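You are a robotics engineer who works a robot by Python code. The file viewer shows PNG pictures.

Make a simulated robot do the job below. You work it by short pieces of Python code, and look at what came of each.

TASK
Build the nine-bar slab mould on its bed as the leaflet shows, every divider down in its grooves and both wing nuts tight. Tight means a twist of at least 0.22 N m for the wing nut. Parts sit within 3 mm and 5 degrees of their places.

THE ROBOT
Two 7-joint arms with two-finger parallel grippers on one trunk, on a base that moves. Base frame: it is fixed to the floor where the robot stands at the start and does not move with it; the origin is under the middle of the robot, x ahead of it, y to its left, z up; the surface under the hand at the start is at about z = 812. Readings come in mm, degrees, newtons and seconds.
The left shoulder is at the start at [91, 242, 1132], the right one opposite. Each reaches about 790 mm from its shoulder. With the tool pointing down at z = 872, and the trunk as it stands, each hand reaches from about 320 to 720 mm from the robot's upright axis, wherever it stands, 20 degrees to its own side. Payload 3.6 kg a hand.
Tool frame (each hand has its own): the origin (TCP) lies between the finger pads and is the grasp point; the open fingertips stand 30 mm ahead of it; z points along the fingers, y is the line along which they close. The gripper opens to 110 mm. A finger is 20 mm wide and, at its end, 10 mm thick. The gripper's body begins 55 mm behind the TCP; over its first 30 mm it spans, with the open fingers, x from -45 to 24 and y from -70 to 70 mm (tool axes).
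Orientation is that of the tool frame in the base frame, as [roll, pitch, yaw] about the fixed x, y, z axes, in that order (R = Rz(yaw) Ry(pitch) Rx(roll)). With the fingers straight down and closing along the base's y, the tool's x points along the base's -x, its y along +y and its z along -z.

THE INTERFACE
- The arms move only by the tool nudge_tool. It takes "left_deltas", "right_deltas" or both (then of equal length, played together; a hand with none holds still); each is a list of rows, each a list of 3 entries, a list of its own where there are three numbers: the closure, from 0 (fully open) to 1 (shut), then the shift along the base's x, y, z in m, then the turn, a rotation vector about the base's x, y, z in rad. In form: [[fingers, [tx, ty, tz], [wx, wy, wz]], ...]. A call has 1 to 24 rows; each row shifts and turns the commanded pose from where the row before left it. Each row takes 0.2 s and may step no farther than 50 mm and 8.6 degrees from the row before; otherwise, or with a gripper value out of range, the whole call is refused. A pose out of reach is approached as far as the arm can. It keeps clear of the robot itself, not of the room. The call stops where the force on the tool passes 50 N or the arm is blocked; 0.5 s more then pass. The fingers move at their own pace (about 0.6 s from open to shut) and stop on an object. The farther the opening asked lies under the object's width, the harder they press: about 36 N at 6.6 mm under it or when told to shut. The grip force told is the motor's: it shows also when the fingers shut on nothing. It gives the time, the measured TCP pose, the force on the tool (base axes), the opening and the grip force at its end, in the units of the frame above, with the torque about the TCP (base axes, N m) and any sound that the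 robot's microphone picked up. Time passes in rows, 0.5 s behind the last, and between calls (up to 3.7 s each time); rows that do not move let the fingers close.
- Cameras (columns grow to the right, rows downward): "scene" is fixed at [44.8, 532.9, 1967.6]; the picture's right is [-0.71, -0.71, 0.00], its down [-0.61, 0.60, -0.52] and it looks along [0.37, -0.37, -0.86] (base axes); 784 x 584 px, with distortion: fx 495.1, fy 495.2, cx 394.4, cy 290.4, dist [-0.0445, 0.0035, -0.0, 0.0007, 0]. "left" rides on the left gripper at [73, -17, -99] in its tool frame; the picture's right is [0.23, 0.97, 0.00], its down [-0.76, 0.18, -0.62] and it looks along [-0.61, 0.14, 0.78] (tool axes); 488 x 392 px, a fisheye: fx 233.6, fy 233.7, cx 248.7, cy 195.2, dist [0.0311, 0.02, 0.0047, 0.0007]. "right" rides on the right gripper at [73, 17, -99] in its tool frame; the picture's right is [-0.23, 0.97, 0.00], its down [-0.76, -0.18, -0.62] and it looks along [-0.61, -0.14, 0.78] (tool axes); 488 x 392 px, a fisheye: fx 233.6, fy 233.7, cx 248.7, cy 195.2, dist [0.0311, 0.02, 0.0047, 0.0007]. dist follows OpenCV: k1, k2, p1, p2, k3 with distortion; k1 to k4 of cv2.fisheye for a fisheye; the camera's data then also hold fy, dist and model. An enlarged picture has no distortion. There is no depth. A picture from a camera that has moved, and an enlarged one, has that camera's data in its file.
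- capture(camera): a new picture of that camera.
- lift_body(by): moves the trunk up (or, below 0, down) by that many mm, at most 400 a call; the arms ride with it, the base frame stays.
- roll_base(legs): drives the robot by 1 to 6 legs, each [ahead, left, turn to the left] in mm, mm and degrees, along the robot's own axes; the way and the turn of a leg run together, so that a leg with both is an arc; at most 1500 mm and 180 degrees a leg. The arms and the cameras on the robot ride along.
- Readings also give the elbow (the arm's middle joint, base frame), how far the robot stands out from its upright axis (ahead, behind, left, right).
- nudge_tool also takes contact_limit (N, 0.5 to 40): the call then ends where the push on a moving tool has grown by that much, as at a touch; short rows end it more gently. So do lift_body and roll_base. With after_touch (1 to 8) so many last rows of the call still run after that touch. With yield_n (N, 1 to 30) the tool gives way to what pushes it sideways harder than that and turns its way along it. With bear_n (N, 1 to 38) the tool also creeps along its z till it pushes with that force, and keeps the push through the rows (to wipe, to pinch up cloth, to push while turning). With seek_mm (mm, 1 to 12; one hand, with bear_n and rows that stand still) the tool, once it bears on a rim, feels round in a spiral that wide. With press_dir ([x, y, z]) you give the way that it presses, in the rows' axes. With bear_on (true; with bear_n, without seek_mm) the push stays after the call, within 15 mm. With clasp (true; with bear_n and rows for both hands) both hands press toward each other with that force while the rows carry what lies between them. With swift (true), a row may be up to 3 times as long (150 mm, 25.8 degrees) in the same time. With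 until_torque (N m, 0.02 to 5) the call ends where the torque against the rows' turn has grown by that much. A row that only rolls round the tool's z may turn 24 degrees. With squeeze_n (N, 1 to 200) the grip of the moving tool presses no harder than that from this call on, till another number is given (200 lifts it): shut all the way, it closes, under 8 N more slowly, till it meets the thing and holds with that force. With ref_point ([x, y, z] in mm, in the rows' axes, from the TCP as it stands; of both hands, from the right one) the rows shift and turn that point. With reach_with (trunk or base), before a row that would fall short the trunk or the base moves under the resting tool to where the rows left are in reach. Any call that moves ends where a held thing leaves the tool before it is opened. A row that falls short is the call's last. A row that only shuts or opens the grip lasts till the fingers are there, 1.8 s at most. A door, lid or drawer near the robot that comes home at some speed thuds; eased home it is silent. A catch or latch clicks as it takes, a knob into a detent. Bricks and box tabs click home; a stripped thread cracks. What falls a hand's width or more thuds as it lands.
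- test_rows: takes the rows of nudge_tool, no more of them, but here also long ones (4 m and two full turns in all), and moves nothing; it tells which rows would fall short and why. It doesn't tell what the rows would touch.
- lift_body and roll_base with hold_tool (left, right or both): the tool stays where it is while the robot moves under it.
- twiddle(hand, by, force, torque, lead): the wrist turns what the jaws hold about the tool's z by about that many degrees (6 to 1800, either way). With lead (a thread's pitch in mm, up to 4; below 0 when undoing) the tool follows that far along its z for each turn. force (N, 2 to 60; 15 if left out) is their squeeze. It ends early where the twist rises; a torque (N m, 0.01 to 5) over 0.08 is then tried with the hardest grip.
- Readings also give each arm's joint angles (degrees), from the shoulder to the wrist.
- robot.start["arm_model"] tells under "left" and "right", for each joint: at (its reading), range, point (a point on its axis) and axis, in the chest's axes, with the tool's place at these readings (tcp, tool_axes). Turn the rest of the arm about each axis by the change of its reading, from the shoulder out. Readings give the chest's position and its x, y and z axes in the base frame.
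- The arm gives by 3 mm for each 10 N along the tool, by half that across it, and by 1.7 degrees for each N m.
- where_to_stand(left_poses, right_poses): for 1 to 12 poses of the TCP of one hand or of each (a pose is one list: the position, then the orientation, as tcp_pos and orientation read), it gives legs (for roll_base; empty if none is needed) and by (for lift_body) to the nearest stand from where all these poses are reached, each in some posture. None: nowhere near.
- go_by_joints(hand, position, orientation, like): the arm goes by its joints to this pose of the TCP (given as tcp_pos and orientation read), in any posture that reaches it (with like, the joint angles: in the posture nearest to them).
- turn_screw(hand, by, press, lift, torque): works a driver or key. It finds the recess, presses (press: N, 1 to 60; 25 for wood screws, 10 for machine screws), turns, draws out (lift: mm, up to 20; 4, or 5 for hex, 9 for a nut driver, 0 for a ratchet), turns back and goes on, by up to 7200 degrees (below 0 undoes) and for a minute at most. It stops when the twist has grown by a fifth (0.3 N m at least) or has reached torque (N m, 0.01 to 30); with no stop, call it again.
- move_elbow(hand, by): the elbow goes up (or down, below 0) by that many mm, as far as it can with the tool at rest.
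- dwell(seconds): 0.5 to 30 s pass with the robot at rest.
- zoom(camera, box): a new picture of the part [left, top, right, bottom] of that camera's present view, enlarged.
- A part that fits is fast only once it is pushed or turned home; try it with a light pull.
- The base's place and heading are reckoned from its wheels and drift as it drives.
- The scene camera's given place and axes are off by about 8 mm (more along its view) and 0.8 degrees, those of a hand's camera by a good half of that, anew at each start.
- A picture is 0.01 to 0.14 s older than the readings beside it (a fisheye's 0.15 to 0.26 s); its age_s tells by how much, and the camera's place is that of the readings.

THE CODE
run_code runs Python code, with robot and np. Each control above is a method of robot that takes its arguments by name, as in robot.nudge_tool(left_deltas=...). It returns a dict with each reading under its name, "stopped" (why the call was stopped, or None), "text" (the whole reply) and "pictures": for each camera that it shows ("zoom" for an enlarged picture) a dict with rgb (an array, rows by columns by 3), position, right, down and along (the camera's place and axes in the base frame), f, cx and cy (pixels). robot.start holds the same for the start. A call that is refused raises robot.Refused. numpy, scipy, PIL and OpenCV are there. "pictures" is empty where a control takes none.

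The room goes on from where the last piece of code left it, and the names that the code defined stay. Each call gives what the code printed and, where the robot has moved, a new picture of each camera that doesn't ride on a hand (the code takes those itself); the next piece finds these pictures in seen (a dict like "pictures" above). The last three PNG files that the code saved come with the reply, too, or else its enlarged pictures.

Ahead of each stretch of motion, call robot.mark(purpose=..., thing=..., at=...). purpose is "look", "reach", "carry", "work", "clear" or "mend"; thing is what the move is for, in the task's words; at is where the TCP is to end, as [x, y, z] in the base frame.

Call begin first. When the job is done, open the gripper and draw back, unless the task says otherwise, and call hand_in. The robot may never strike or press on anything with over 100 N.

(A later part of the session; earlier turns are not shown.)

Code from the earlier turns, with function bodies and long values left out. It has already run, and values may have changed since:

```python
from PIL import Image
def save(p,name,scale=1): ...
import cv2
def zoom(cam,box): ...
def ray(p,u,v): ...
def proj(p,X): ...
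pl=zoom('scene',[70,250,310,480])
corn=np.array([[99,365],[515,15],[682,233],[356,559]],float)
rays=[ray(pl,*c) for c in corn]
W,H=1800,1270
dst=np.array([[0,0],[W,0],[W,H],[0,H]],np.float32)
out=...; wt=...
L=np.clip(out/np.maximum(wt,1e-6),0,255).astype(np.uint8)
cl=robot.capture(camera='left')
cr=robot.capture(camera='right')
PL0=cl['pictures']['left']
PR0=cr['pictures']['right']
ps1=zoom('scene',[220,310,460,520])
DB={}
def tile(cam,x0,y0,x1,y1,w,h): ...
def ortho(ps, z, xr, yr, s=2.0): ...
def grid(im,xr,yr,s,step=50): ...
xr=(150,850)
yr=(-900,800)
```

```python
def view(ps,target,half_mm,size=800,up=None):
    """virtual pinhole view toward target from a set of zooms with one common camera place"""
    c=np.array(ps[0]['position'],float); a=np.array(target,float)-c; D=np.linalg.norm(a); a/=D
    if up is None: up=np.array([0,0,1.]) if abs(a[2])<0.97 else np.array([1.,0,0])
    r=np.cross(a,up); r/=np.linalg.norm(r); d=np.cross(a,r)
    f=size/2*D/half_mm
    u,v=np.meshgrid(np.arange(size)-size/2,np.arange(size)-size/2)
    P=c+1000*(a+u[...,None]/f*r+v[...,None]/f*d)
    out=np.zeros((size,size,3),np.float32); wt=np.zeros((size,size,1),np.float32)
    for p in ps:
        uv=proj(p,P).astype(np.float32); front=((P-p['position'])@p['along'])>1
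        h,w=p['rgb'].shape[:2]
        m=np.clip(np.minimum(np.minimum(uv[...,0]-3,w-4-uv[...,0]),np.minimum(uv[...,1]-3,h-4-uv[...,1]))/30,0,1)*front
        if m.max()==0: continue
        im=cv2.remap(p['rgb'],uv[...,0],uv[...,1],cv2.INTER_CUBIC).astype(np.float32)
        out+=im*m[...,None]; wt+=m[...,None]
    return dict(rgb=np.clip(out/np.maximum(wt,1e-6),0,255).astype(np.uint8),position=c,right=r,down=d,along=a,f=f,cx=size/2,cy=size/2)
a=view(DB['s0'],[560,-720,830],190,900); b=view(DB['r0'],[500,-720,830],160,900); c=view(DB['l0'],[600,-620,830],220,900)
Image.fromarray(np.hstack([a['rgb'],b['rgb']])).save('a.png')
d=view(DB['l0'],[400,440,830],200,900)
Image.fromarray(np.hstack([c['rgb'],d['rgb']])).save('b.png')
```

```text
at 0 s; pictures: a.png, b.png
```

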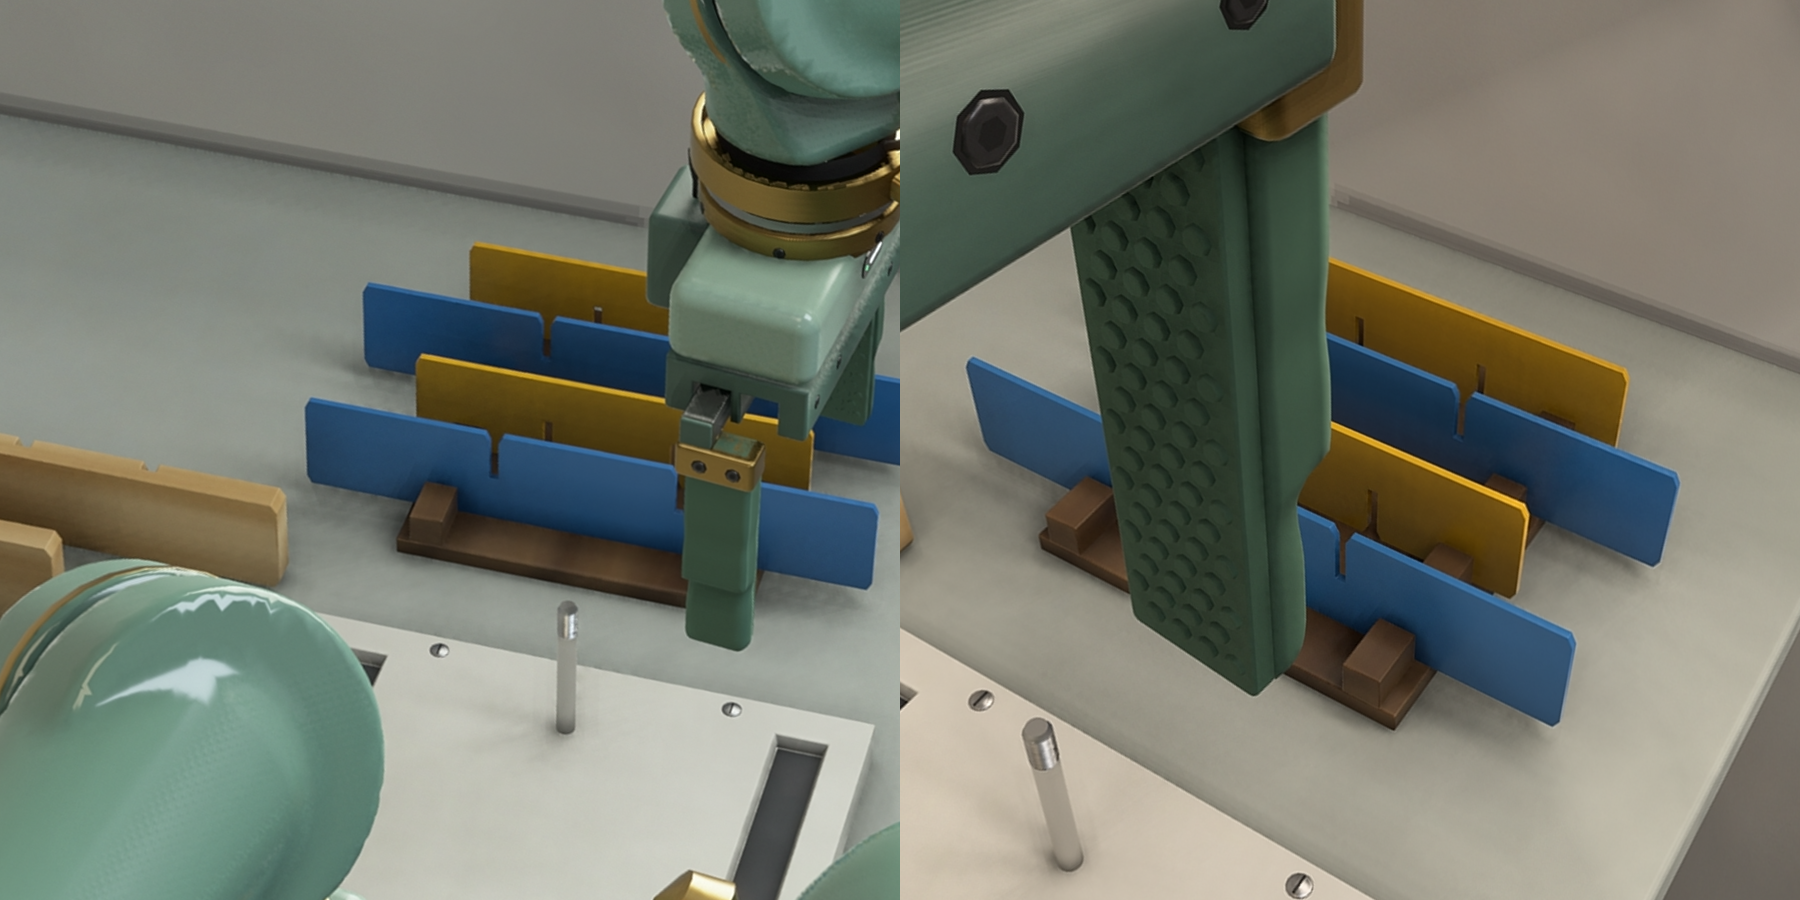

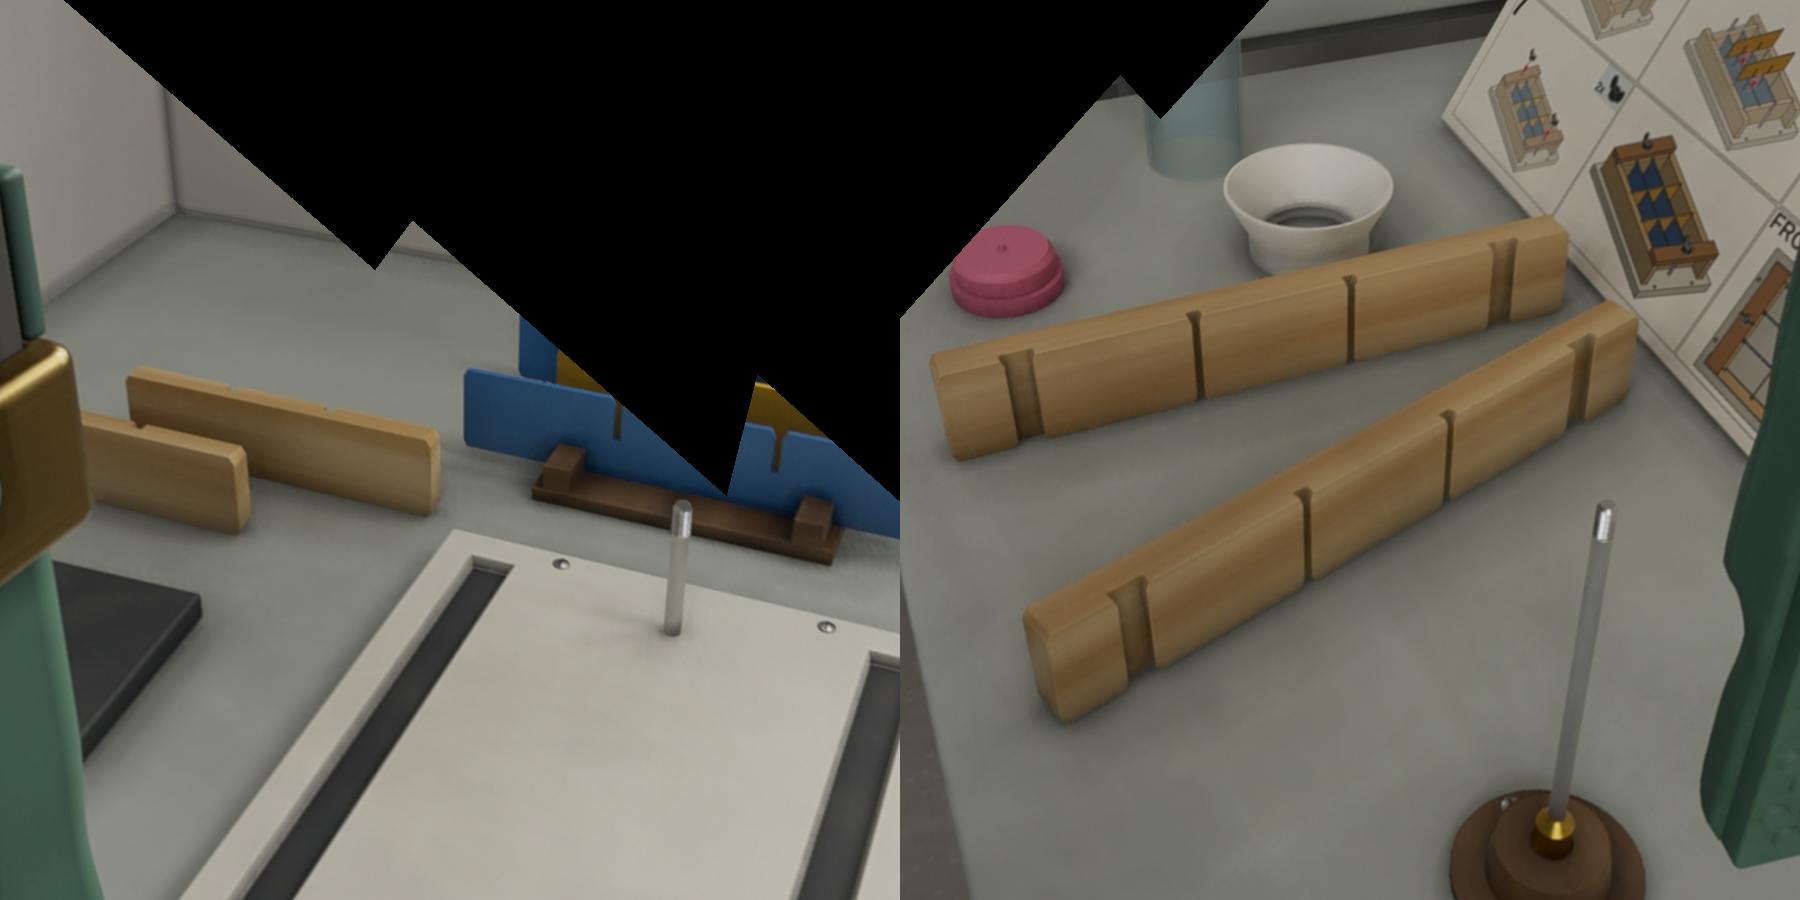

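```python
def P(x,y,z,yaw): return [x,y,z,180,0,yaw]
tests={
 'W1 only':dict(left_poses=[P(405,375,870,205)]),
 'W1,W2':dict(left_poses=[P(405,375,870,205),P(400,505,870,187)]),
 'W both + channels':dict(left_poses=[P(405,375,870,205),P(400,505,870,187),P(360,-400,880,276),P(545,-415,880,96)]),
 'channels':dict(left_poses=[P(360,-400,880,276),P(545,-415,880,96)]),
 'right stuff':dict(right_poses=[P(690,-600,870,186),P(750,-550,870,186),P(500,-665,870,186),P(510,-775,870,186),P(440,-290,880,186),P(465,-530,880,6)]),
 'endwalls':dict(right_poses=[P(690,-600,870,186),P(750,-550,870,186)]),
 'endwallsL':dict(left_poses=[P(690,-600,870,186),P(750,-550,870,186)]),
 'all but walls':dict(left_poses=[P(360,-400,880,276),P(545,-415,880,96),P(420,-80,850,186),P(520,245,850,100)],right_poses=[P(690,-600,870,186),P(750,-550,870,186),P(500,-665,870,186),P(510,-775,870,186)]),
}
for k,t in tests.items():
    try:
        r=robot.where_to_stand(**t); print(k,'->',r['text'])
    except Exception as e: print(k,'ERR',e)
pz=zoom('scene',[400,250,720,584]); save(pz,'body.png',1.5)
```

```text
W1 only -> legs: []
by: 0.0
W1,W2 -> legs: []
by: 0.0
W both + channels -> legs: [[150.0, -150.0, 0.0], [0.0, 0.0, -30.0]]
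by: 0.0
channels -> legs: [[150.0, -225.0, 0.0], [0.0, 0.0, -15.0]]
by: 0.0
right stuff -> legs: [[150.0, -225.0, 0.0], [0.0, 0.0, 15.0]]
by: 100.0
endwalls -> legs: [[150.0, -225.0, 0.0], [0.0, 0.0, 15.0]]
by: 0.0
endwallsL -> legs: [[225.0, -600.0, 0.0]]
by: 0.0
all but walls -> legs: [[75.0, -375.0, 0.0], [0.0, 0.0, 15.0]]
by: 0.0
at 0 s; pictures: scene, body.png
```

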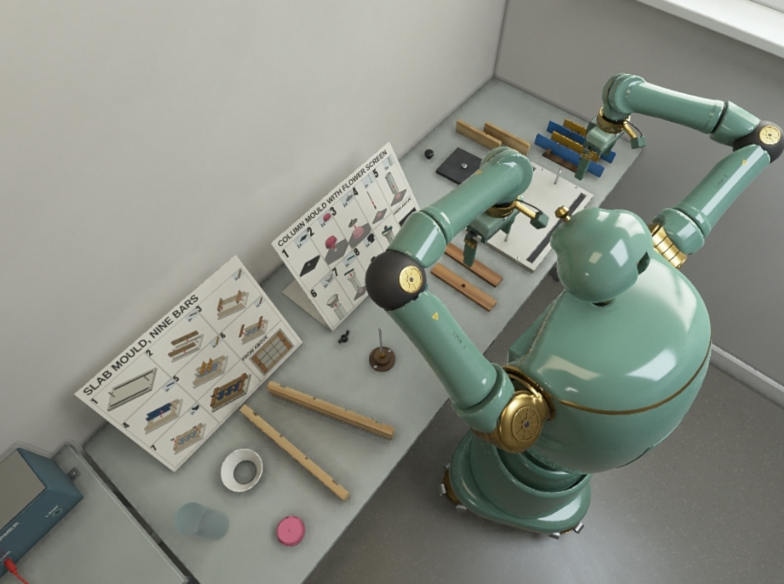

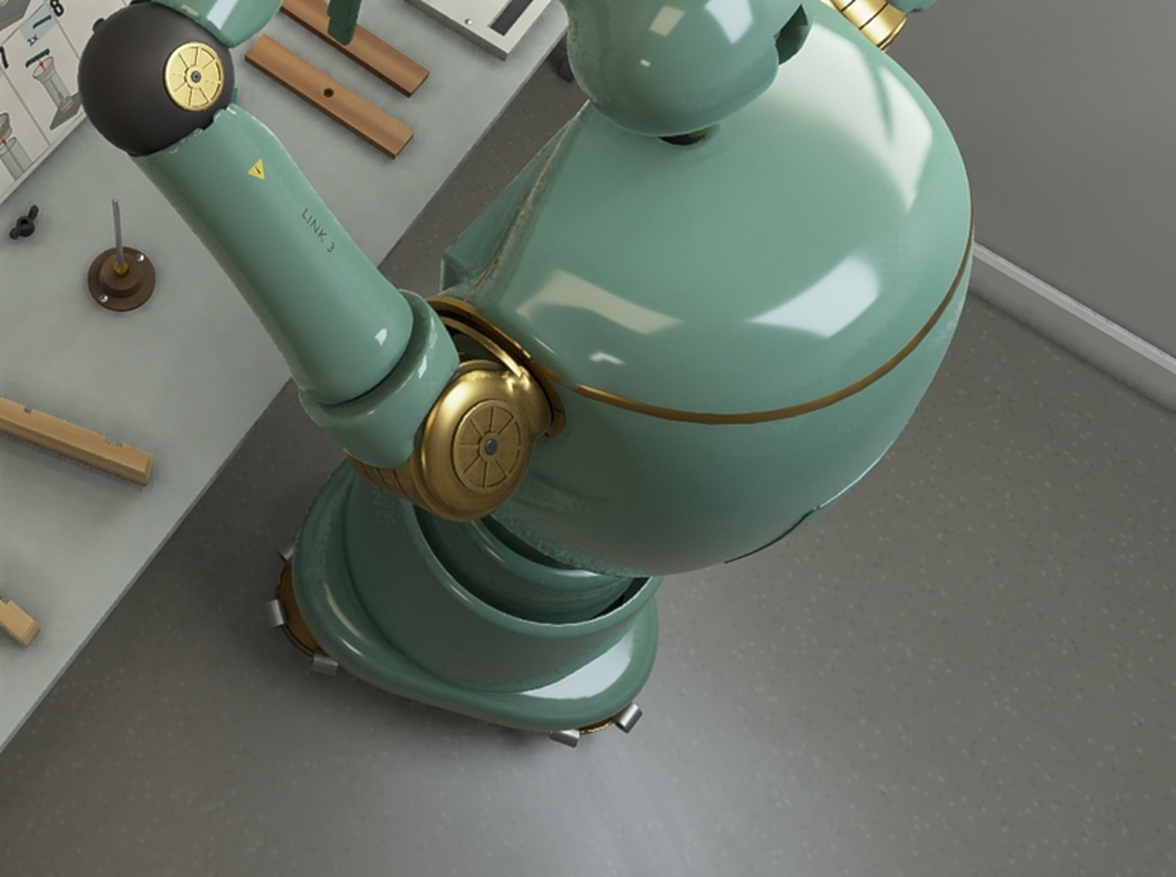

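```python
def hit(p,u,v,z):
    d=ray(p,u,v); c=np.array(p['position'],float); return c+d*(z-c[2])/d[2]
print('baseboard',hit(pz,980/1.5,300/1.5,0),hit(pz,1170/1.5,405/1.5,0))
for nm,(u,v) in dict(a=(443,255),b=(585,105),c=(443,287)).items():
    print(nm,[np.round(hit(pz,u/1.5,v/1.5,z)) for z in (812,900,1000,1100)])
print('base front wheel',hit(pz,270/1.5,610/1.5,50),hit(pz,640/1.5,715/1.5,50),hit(pz,565/1.5,740/1.5,50))
xr=(280,620); yr=(-660,-40)
for k in ['s0','l0','r0']:
    Image.fromarray(grid(ortho(DB[k],826,xr,yr,3),xr,yr,3)).save(k+'_o.png')
```

```text
baseboard [ -358.71227667 -1016.54994078     0.        ] [ -656.70947299 -1061.5931084      0.        ]
a [array([210., -42., 812.]), array([197.,   1., 900.]), array([ 183.,   51., 1000.]), array([ 169.,  101., 1100.])]
b [array([ 212., -289.,  812.]), array([ 199., -226.,  900.]), array([ 185., -155., 1000.]), array([ 170.,  -84., 1100.])]
c [array([188., -15., 812.]), array([178.,  27., 900.]), array([ 165.,   74., 1000.]), array([ 153.,  121., 1100.])]
base front wheel [148.2432582  192.20701928  50.        ] [-303.14930097  -67.66107734   50.        ] [-248.33261722   30.8851312    50.        ]
at 0 s; pictures: s0_o.png, l0_o.png, r0_o.png
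```

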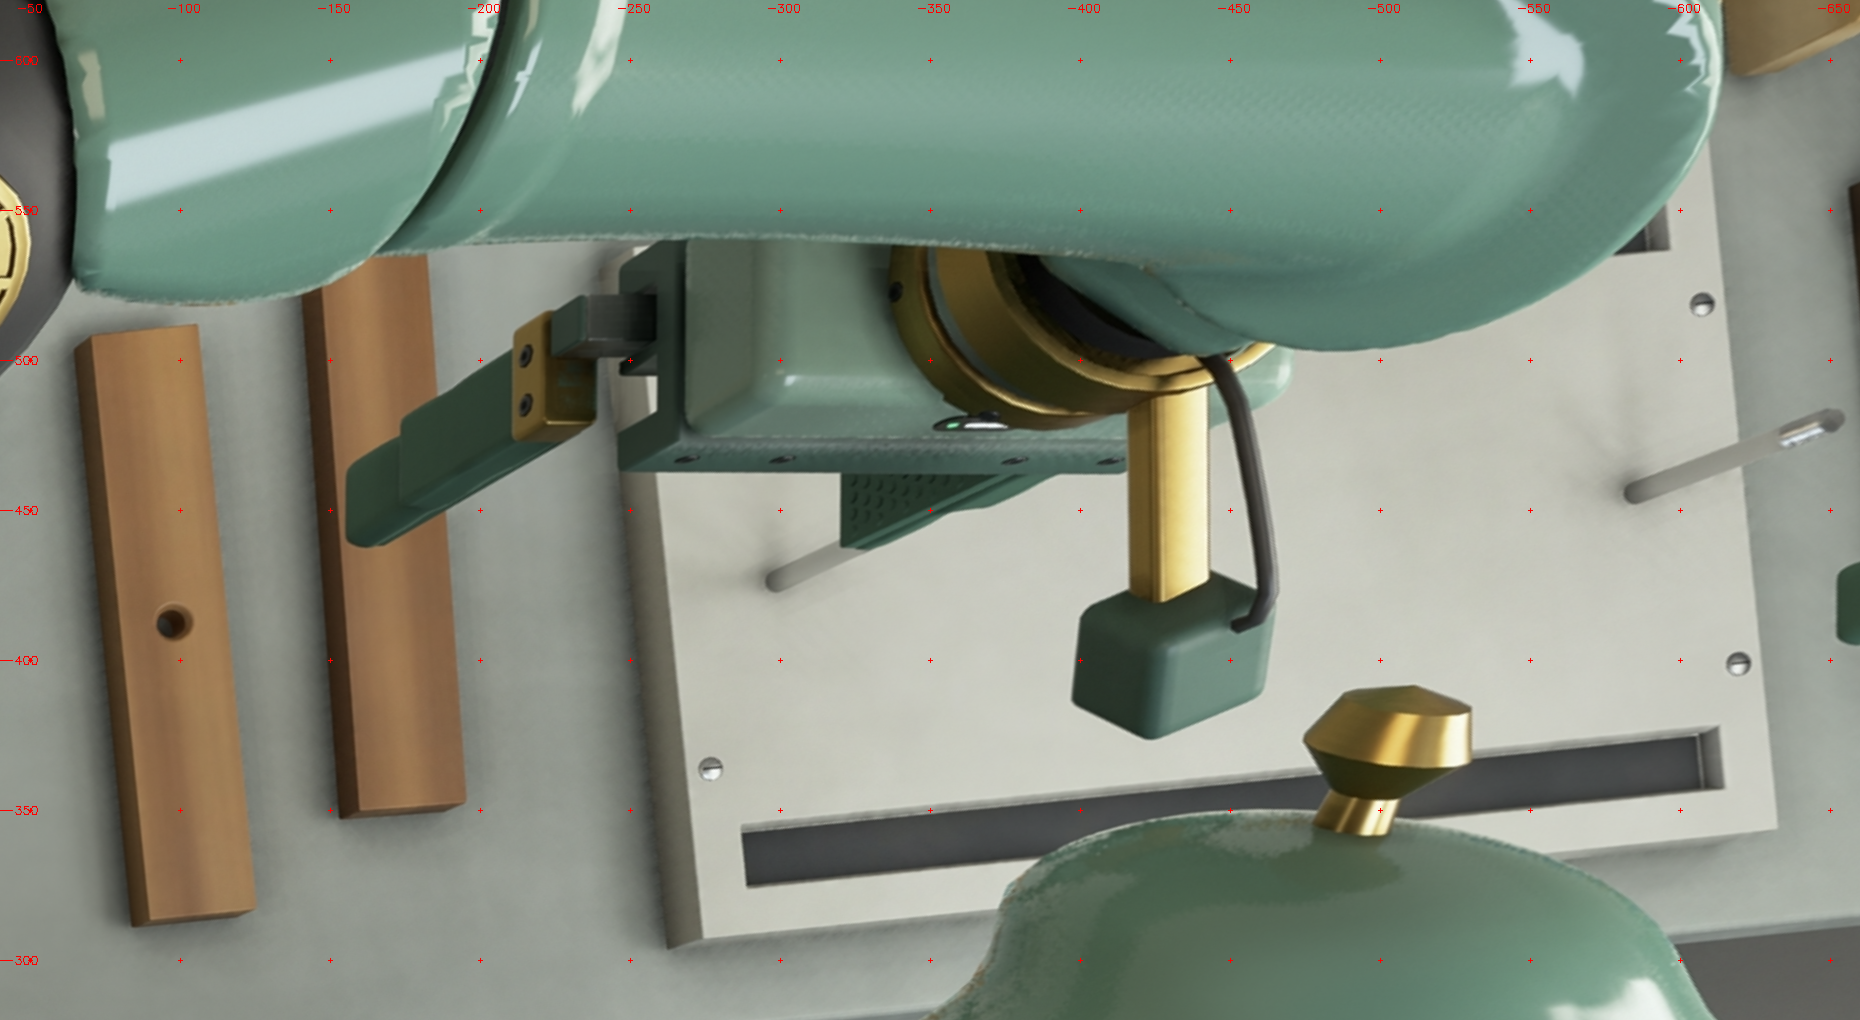

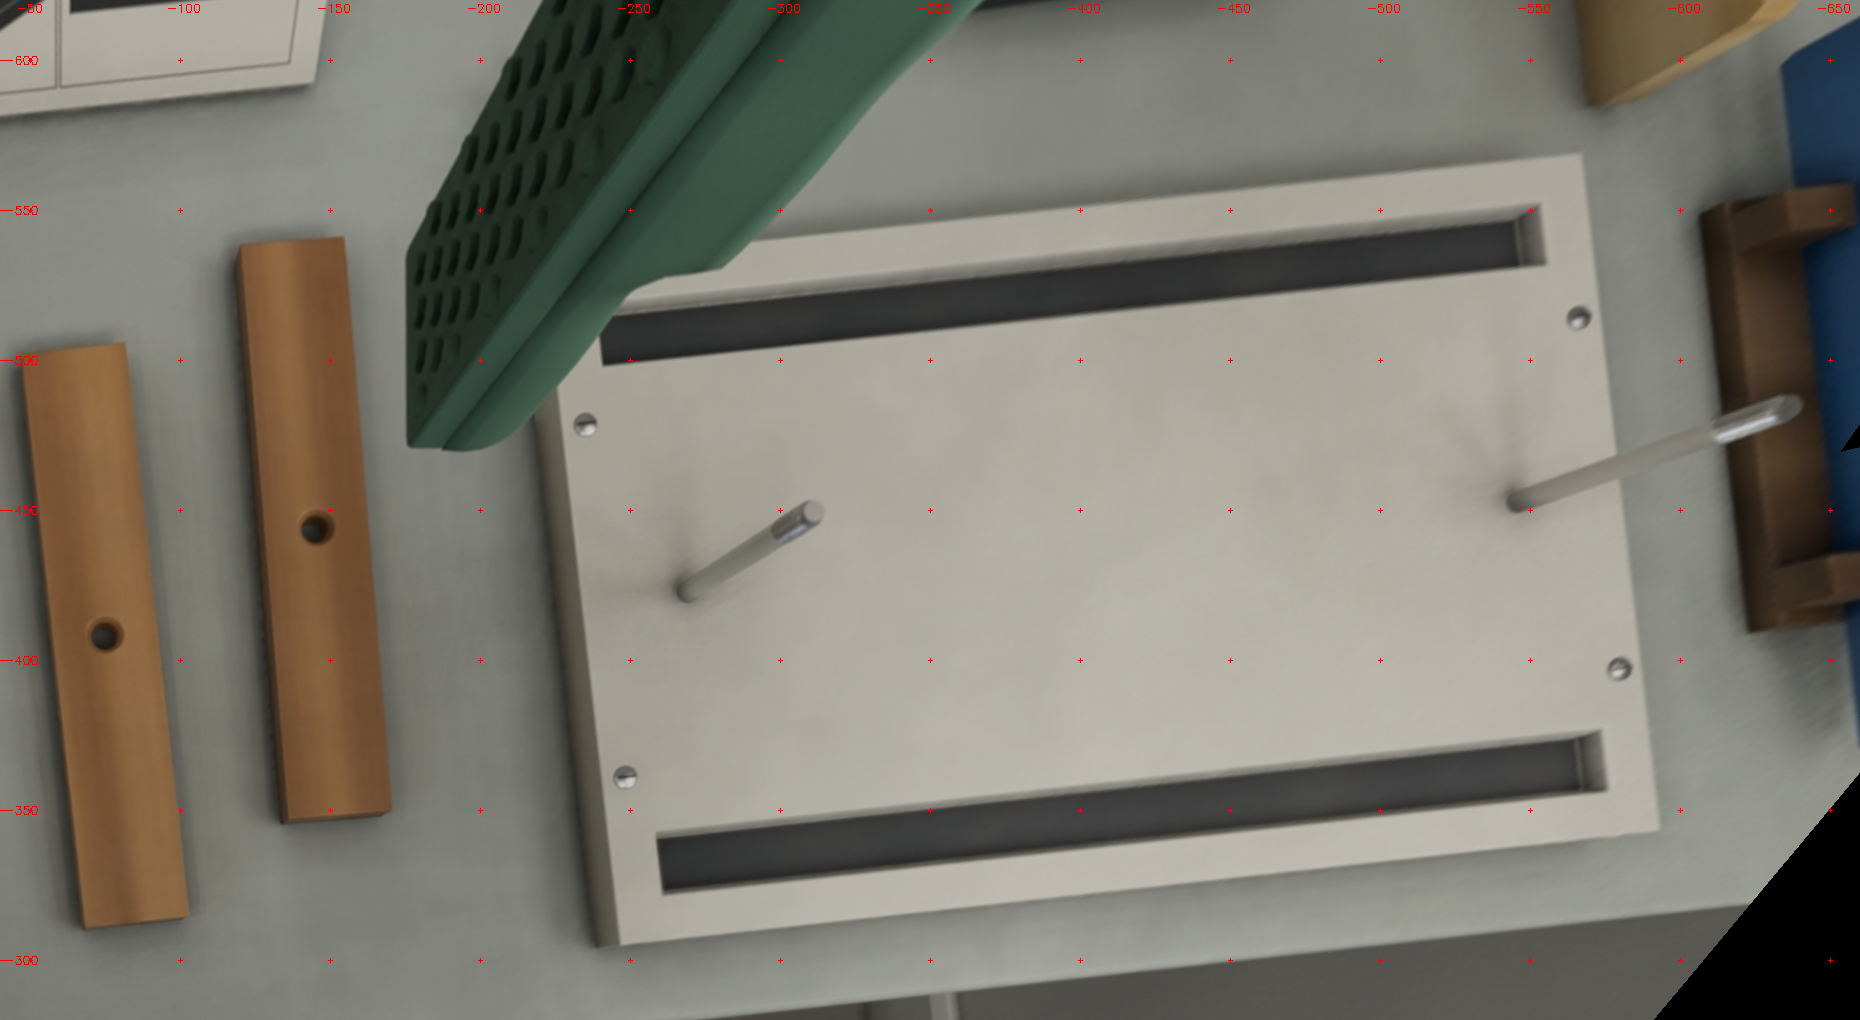

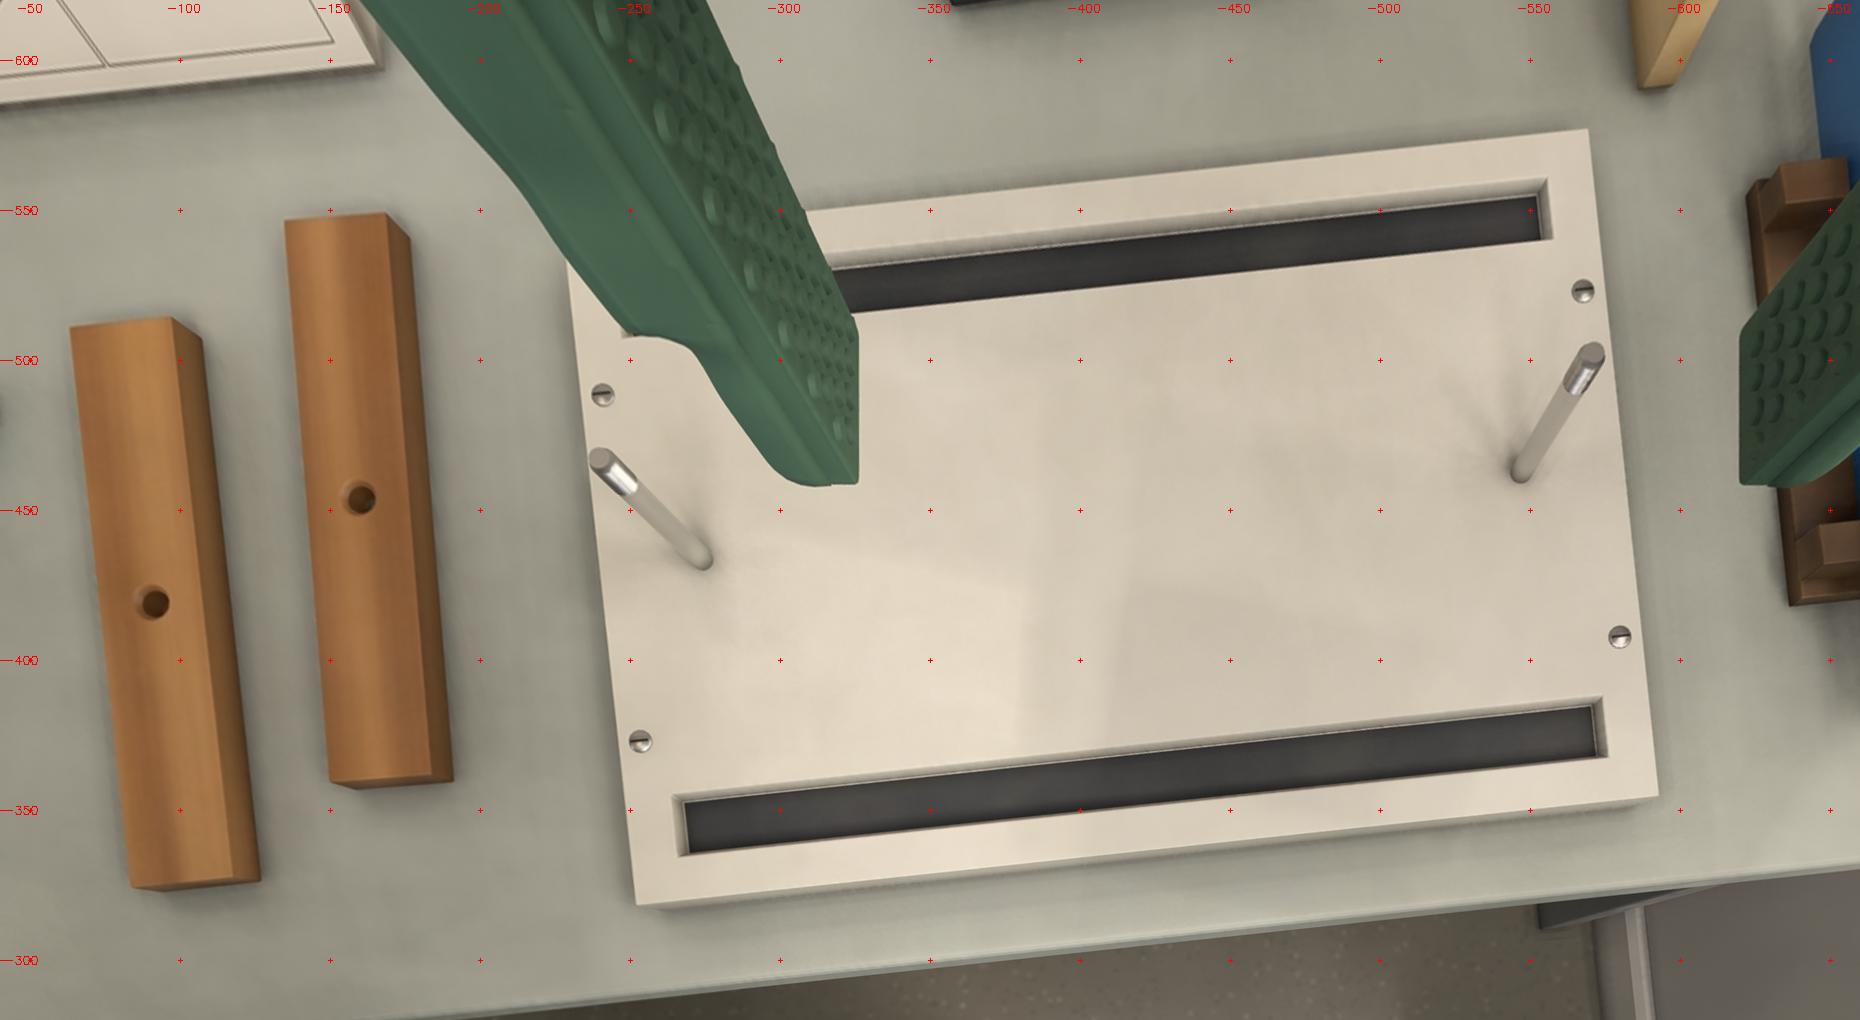

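```python
src=r'''
import numpy as np, cv2
from scipy.spatial.transform import Rotation as Rot
from scipy.optimize import least_squares
def rv(v):
    return cv2.Rodrigues(np.asarray(v,float))[0]
def Rz(deg):
    a=np.radians(deg); c,s=np.cos(a),np.sin(a); return np.array([[c,-s,0],[s,c,0],[0,0,1.]])
def rpy(o): return Rot.from_euler('xyz',o,degrees=True).as_matrix()
PAR={}; PRI={}
def par(n,v,s):
    PAR[n]=np.atleast_1d(np.array(v,float)); PRI[n]=(PAR[n].copy(),np.ones_like(PAR[n])*np.array(s,float))
V={}; OBS=[]; FEAT={}
def epochT(e,Q=None):
    Q=PAR if Q is None else Q
    d=Q['ep%d'%e]; R=Rz(d[2]); c=np.array([450,-400,0.])
    return R,c-R@c+np.array([d[0],d[1],d[3]])
def handpose(vn,hand,Q=None):
    Q=PAR if Q is None else Q
    v=V[vn]; p,R=v['tcp'][hand]; n=Q['n_%s_%s'%(v['stop'],hand)]; k=Q['k_'+hand]
    Re,te=epochT(v['epoch'],Q)
    return Re@(p+n[:3]+k[:3])+te, Re@rv(np.radians(n[3:]+k[3:]))@R
def campose(vn,Q=None):
    Q=PAR if Q is None else Q
    v=V[vn]; c=Q['c_'+v['cam']]
    if v['cam']=='scene':
        return v['pos']+v['R']@c[:3], v['R']@rv(np.radians(c[3:]))
    p0,R0=v['tcp'][v['cam']]; p,R=handpose(vn,v['cam'],Q)
    Rc=R0.T@v['R']; pc=R0.T@(v['pos']-p0)
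    return p+R@(pc+Rc@c[:3]), R@Rc@rv(np.radians(c[3:]))
def resid(Q,obs):
    cp={}; out=[]; fc={}
    for o in obs:
        vn=o['v']
        if vn not in cp: cp[vn]=campose(vn,Q)
        c,R=cp[vn]; X=FEAT[o['f']](Q,vn)
        X=(np.asarray(X)-c)@R
        if o['t']=='p':
            d=X/np.linalg.norm(X); r=o['r']; e=o['e']
            out.append((e@d)*o['D']/o['s'])
        else:
            n=np.cross(X[0],X[1]); n/=np.linalg.norm(n)
            out.append((o['r']@n)*o['D']/o['s'])
    return out
EXTRA=[]
def solve(free=None,obs=None,verbose=True,iters=8):
    obs=OBS if obs is None else obs
    free=list(PAR) if free is None else free
    class Rec(dict):
        def __getitem__(s,k): s.used.add(k); return dict.__getitem__(s,k)
    dep={k:[] for k in free}
    for i,o in enumerate(obs):
        r=Rec(PAR); r.used=set(); resid(r,[o])
        for k in r.used:
            if k in dep: dep[k].append(i)
    idx={}; n=0
    for k in free: idx[k]=slice(n,n+len(PAR[k])); n+=len(PAR[k])
    for it in range(iters):
        r0=resid(PAR,obs); off=np.cumsum([0]+[len(r) for r in r0]); r=np.concatenate(r0) if r0 else np.zeros(0)
        J=np.zeros((len(r),n))
        for k in free:
            ii=dep[k]
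            if not ii: continue
            sub=[obs[i] for i in ii]; rows=np.concatenate([np.arange(off[i],off[i+1]) for i in ii])
            for j in range(len(PAR[k])):
                Q=dict(PAR); Q[k]=PAR[k].copy(); Q[k][j]+=1e-3
                J[rows,idx[k].start+j]=(np.concatenate(resid(Q,sub))-r[rows])/1e-3
        w=1/np.sqrt(1+(r/2.0)**2) if it>0 else np.ones_like(r)
        x=np.concatenate([PAR[k] for k in free]); m=np.concatenate([PRI[k][0] for k in free]); s=np.concatenate([PRI[k][1] for k in free])
        H=J.T@(J*w[:,None])+np.diag(1/s**2); g=J.T@(w*r)+(x-m)/s**2
        for fn in EXTRA:
            e0=np.atleast_1d(fn(PAR)); rec=Rec(PAR); rec.used=set(); fn(rec); Je=np.zeros((len(e0),n))
            for k in rec.used:
                if k in idx:
                    for j in range(len(PAR[k])):
                        Q=dict(PAR); Q[k]=PAR[k].copy(); Q[k][j]+=1e-3
                        Je[:,idx[k].start+j]=(np.atleast_1d(fn(Q))-e0)/1e-3
            H+=Je.T@Je; g+=Je.T@e0
        dx=-np.linalg.solve(H,g)
        for k in free: PAR[k]=PAR[k]+dx[idx[k]]
        if np.abs(dx).max()<5e-3 and it>0: break
    C=np.linalg.inv(H); SD={k:np.sqrt(np.diag(C)[idx[k]]) for k in free}
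    r0=resid(PAR,obs)
    if verbose: print('iters',it+1,'n',len(r),'rms',np.sqrt(np.mean(np.concatenate(r0)**2)).round(2))
    return SD,r0
def render(vn,P):
    c,R=campose(vn); Xc=((P-c)@R).astype(np.float32); z=np.maximum(Xc[...,2],1e-3)
    xn=Xc[...,0]/z; yn=Xc[...,1]/z
    out=np.zeros(P.shape[:2]+(3,),np.float32); wt=np.zeros(P.shape[:2]+(1,),np.float32)
    for p in V[vn]['tiles']:
        u=(p['cx']+p['f']*xn).astype(np.float32); v=(p['cy']+p['f']*yn).astype(np.float32)
        h,w=p['rgb'].shape[:2]
        m=np.clip(np.minimum(np.minimum(u-3,w-4-u),np.minimum(v-3,h-4-v))/30,0,1)*(Xc[...,2]>1)*(p['f']/1000)**4
        if m.max()==0: continue
        im=cv2.remap(p['rgb'],u,v,cv2.INTER_LINEAR).astype(np.float32)
        out+=im*m[...,None]; wt+=m[...,None]
    return out/np.maximum(wt,1e-9)
class Img:
    def __init__(s,vn,o,a,b,W,H):
        s.vn=vn; s.o=np.array(o,float); s.a=np.array(a,float); s.b=np.array(b,float); s.W=W; s.H=H
        s.c,s.R=campose(vn)
        u,v=np.meshgrid(np.arange(W),np.arange(H))
        s.rgb=np.clip(render(vn,s.o+u[...,None]*s.a+v[...,None]*s.b),0,255).astype(np.uint8)
    def pt(s,u,v): return s.o+u*s.a+v*s.b
    def rayc(s,u,v):
        d=(s.pt(u,v)-s.c)@s.R; return d/np.linalg.norm(d)
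    def hit(s,u,v,z):
        c,R=campose(s.vn); d=R@s.rayc(u,v); return c+d*(z-c[2])/d[2]
    def uv(s,X):
        c,R=campose(s.vn); d=s.R@((np.asarray(X,float)-c)@R)
        x=np.linalg.solve(np.stack([s.a,s.b,-d],1),s.c-s.o); return x[:2] if x[2]>0 else np.array([np.nan,np.nan])
    def obs(s,f,u,v,sig=0.4): addp(s.vn,f,s.rayc(u,v),sig)
def addp(vn,f,r,sig):
    c,R=campose(vn); D=np.linalg.norm(FEAT[f](PAR,vn)-c)
    e1=np.cross(r,[0,1,0.]); e1/=np.linalg.norm(e1); e2=np.cross(r,e1)
    OBS[:]=[o for o in OBS if not(o['v']==vn and o['f']==f)]
    OBS.append(dict(t='p',v=vn,f=f,r=r,e=np.stack([e1,e2]),D=D,s=sig))
def top(vn,z,xr,yr,s):
    return Img(vn,[xr[1]-.5/s,yr[1]-.5/s,z],[0,-1/s,0],[-1/s,0,0],int((yr[1]-yr[0])*s),int((xr[1]-xr[0])*s))
def look(vn,T,half,W=900,H=None,up=None):
    H=W if H is None else H
    c,R=campose(vn); T=np.array(T,float); a=T-c; a/=np.linalg.norm(a)
    if up is None: up=np.array([0,0,1.]) if abs(a[2])<0.95 else np.array([1.,0,0])
    r=np.cross(a,up); r/=np.linalg.norm(r); d=np.cross(a,r); k=2*half/W
    return Img(vn,T-r*k*W/2-d*k*H/2,r*k,d*k,W,H)
'''
open('ba.py','w').write(src); exec(src)
np.set_printoptions(precision=2,suppress=True,linewidth=170)
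par('c_scene',np.zeros(6),[6,6,10,.7,.7,.7]); par('c_left',np.zeros(6),[3,3,4,.4,.4,.4]); par('c_right',np.zeros(6),[3,3,4,.4,.4,.4])
par('k_left',np.zeros(6),[.3,.3,.3,.03,.03,.03]); par('k_right',np.zeros(6),[.3,.3,.3,.03,.03,.03])
par('ep0',np.zeros(4),1e-4)
EPOCH=0
def addview(vn,cam,tiles,st,stop):
    p=tiles[0]; R=np.stack([p['right'],p['down'],p['along']],1); U,_,Wt=np.linalg.svd(R); R=U@Wt
    V[vn]=dict(cam=cam,tiles=tiles,pos=np.array(p['position'],float),R=R,epoch=EPOCH,stop=stop,
       tcp={h:(np.array(st[h+'_tcp_pos'],float),rpy(st[h+'_orientation'])) for h in('left','right')},gap={h:st[h+'_finger_gap'] for h in('left','right')})
    for h in('left','right'):
        if 'n_%s_%s'%(stop,h) not in PAR: par('n_%s_%s'%(stop,h),np.zeros(6),[.3,.3,.3,.08,.08,.08])
for vn,cam in(('s0','scene'),('l0','left'),('r0','right')): addview(vn,cam,DB[vn],robot.start,0)
# bed frame: u along table depth (+x), w along the long side (+y), z from the bed top
par('bed',[450,-410,828,6],[30,30,10,3]); par('tz',[812],[1.0])
par('bedd',[112,170,93,155,10,165,59,138,70],[10]*9) # half depth, half length, channel centre, channel half length, half width, screw w, screw u, stud w, stud h
def bedp(Q,u,w,z):
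    b=Q['bed']; return b[:3]+Rz(b[3])@np.array([u,w,z],float)
for nu,su in(('N',-1),('F',1)):
    for nw,sw in(('L',1),('R',-1)):
        FEAT['bc'+nu+nw]=lambda Q,vn,su=su,sw=sw: bedp(Q,su*Q['bedd'][0],sw*Q['bedd'][1],0)
        FEAT['bb'+nu+nw]=lambda Q,vn,su=su,sw=sw: bedp(Q,su*Q['bedd'][0],sw*Q['bedd'][1],Q['tz'][0]-Q['bed'][2])
        FEAT['sc'+nu+nw]=lambda Q,vn,su=su,sw=sw: bedp(Q,su*Q['bedd'][6],sw*Q['bedd'][5],0.4)
        for ni,si in(('n',-1),('f',1)):
            FEAT['ch'+nu+nw+ni]=lambda Q,vn,su=su,sw=sw,si=si: bedp(Q,su*Q['bedd'][2]+si*Q['bedd'][4],sw*Q['bedd'][3],0)
for nw,sw in(('L',1),('R',-1)):
    FEAT['tip'+nw]=lambda Q,vn,sw=sw: bedp(Q,0,sw*Q['bedd'][7],Q['bedd'][8])
    FEAT['foot'+nw]=lambda Q,vn,sw=sw: bedp(Q,0,sw*Q['bedd'][7],0)
def freept(n,X,s=30):
    par('p_'+n,X,s); FEAT[n]=lambda Q,vn,n=n: Q['p_'+n]
freept('hole1',[415,-80,824]); freept('hole2',[450,-150,824])
xr=(280,620); yr=(-660,-40)
clicks={'s0':dict(scNL=(710,769),scNR=(1738,663),scFR=(1701,304),bcNL=(703,938),bcNR=(1777,828),chNLf=(741,824),chNLn=(747,887),chNRf=(1719,726),chNRn=(1725,788),chFRn=(1670,249),tipR=(1833,419),footR=(1634,493),footL=(776,581),hole1=(175,622),bbNL=(668,948)),
'l0':dict(scFL=(585,425),scNL=(625,777),scFR=(1578,318),scNR=(1619,669),bcNL=(620,944),bcNR=(1660,829),bcFR=(1582,153),chNLf=(655,832),chNLn=(662,894),chNRf=(1602,729),chNRn=(1608,791),chFLn=(603,366),chFRf=(1541,203),chFRn=(1547,264),tipL=(813,512),tipR=(1790,405),footL=(686,591),footR=(1516,501),hole1=(105,634),hole2=(317,526),bbNL=(597,946)),
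'r0':dict(scFL=(602,395),scNL=(640,741),scFR=(1582,291),scNR=(1619,637),bcNL=(637,905),bcNR=(1659,795),bcFR=(1588,129),chNLf=(672,795),chNLn=(679,857),chNRf=(1602,696),chNRn=(1608,757),chFRf=(1547,178),chFRn=(1553,239),tipL=(600,459),tipR=(1593,353),footL=(702,558),footR=(1521,471),hole1=(151,601),hole2=(358,497))}
for vn in clicks:
    I=top(vn,826,xr,yr,3)
    for f,(u,v) in clicks[vn].items(): I.obs(f,u,v,0.4)
SD,r0=solve()
for k in ['c_scene','c_left','c_right','bed','bedd','tz','p_hole1','p_hole2']: print(k,PAR[k],SD[k])
for o,r in zip(OBS,r0):
    if np.abs(r).max()>1.5: print(o['v'],o['f'],r*o['s'])
```

```text
iters 4 n 110 rms 0.48
c_scene [ 2.17 -0.28  8.58 -0.56 -0.75 -0.22] [3.93 3.44 6.43 0.13 0.16 0.21]
c_left [-1.47  1.98  3.79 -0.27 -0.21 -0.18] [2.21 2.1  2.29 0.12 0.17 0.19]
c_right [  0.71   0.32 -10.16   0.11  -0.04  -0.19] [2.43 2.2  2.13 0.14 0.21 0.2 ]
bed [ 443.81 -408.76  827.65    6.26] [2.54 2.5  1.12 0.23]
bedd [113.54 174.48  88.39 158.75  10.36 166.78  58.88 139.37  63.59] [0.53 0.84 0.41 0.75 0.11 0.78 0.29 0.66 0.41]
tz [811.61] [0.97]
p_hole1 [416.3  -77.86 821.88] [2.33 2.3  1.35]
p_hole2 [ 452.63 -148.95  821.86] [2.37 2.31 1.39]
r0 footL [0.27 0.64]
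r0 footR [0.08 0.63]
at 0 s; pictures: none, as the robot has not moved
```

```python
def toolp(Q,vn,hand,x):
    p,R=handpose(vn,hand,Q); return p+R@np.array(x,float)
def show(ims,name):
    H=max(i.shape[0] for i in ims)
    Image.fromarray(np.hstack([np.pad(i,((0,H-i.shape[0]),(0,0),(0,0))) for i in ims])).save(name)
def drawseg(I,A,B,col=(255,0,0),im=None):
    a=I.uv(A); b=I.uv(B)
    if np.all(np.isfinite(a)) and np.all(np.isfinite(b)) and np.abs([a,b]).max()<1e5:
        cv2.line(I.rgb if im is None else im,tuple((a*16).round().astype(int).tolist()),tuple((b*16).round().astype(int).tolist()),col,1,cv2.LINE_AA,4)
FI={}
for vn,h in(('l0','left'),('r0','right')):
    ims=[]
    for sy in(1,-1):
        p,R=handpose(vn,h); g=V[vn]['gap'][h]/2
        # picture on the plane of the pad: columns along tool x, rows along tool z, 12 px/mm
        I=Img(vn,p+R@np.array([-25,sy*g,-35]),R[:,0]/12,R[:,2]/12,720,900); FI[vn,sy]=I
        im=I.rgb.copy(); im=np.clip(im*1.6,0,255).astype(np.uint8)
        for A,B in(((-10,-30),(-10,30)),((10,-30),(10,30)),((-10,30),(10,30))):
            drawseg(I,p+R@np.array([A[0],sy*g,A[1]]),p+R@np.array([B[0],sy*g,B[1]]),im=im)
        ims.append(im)
    show(ims,vn+'_f.png')
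```

```text
at 0 s; pictures: l0_f.png, r0_f.png
```

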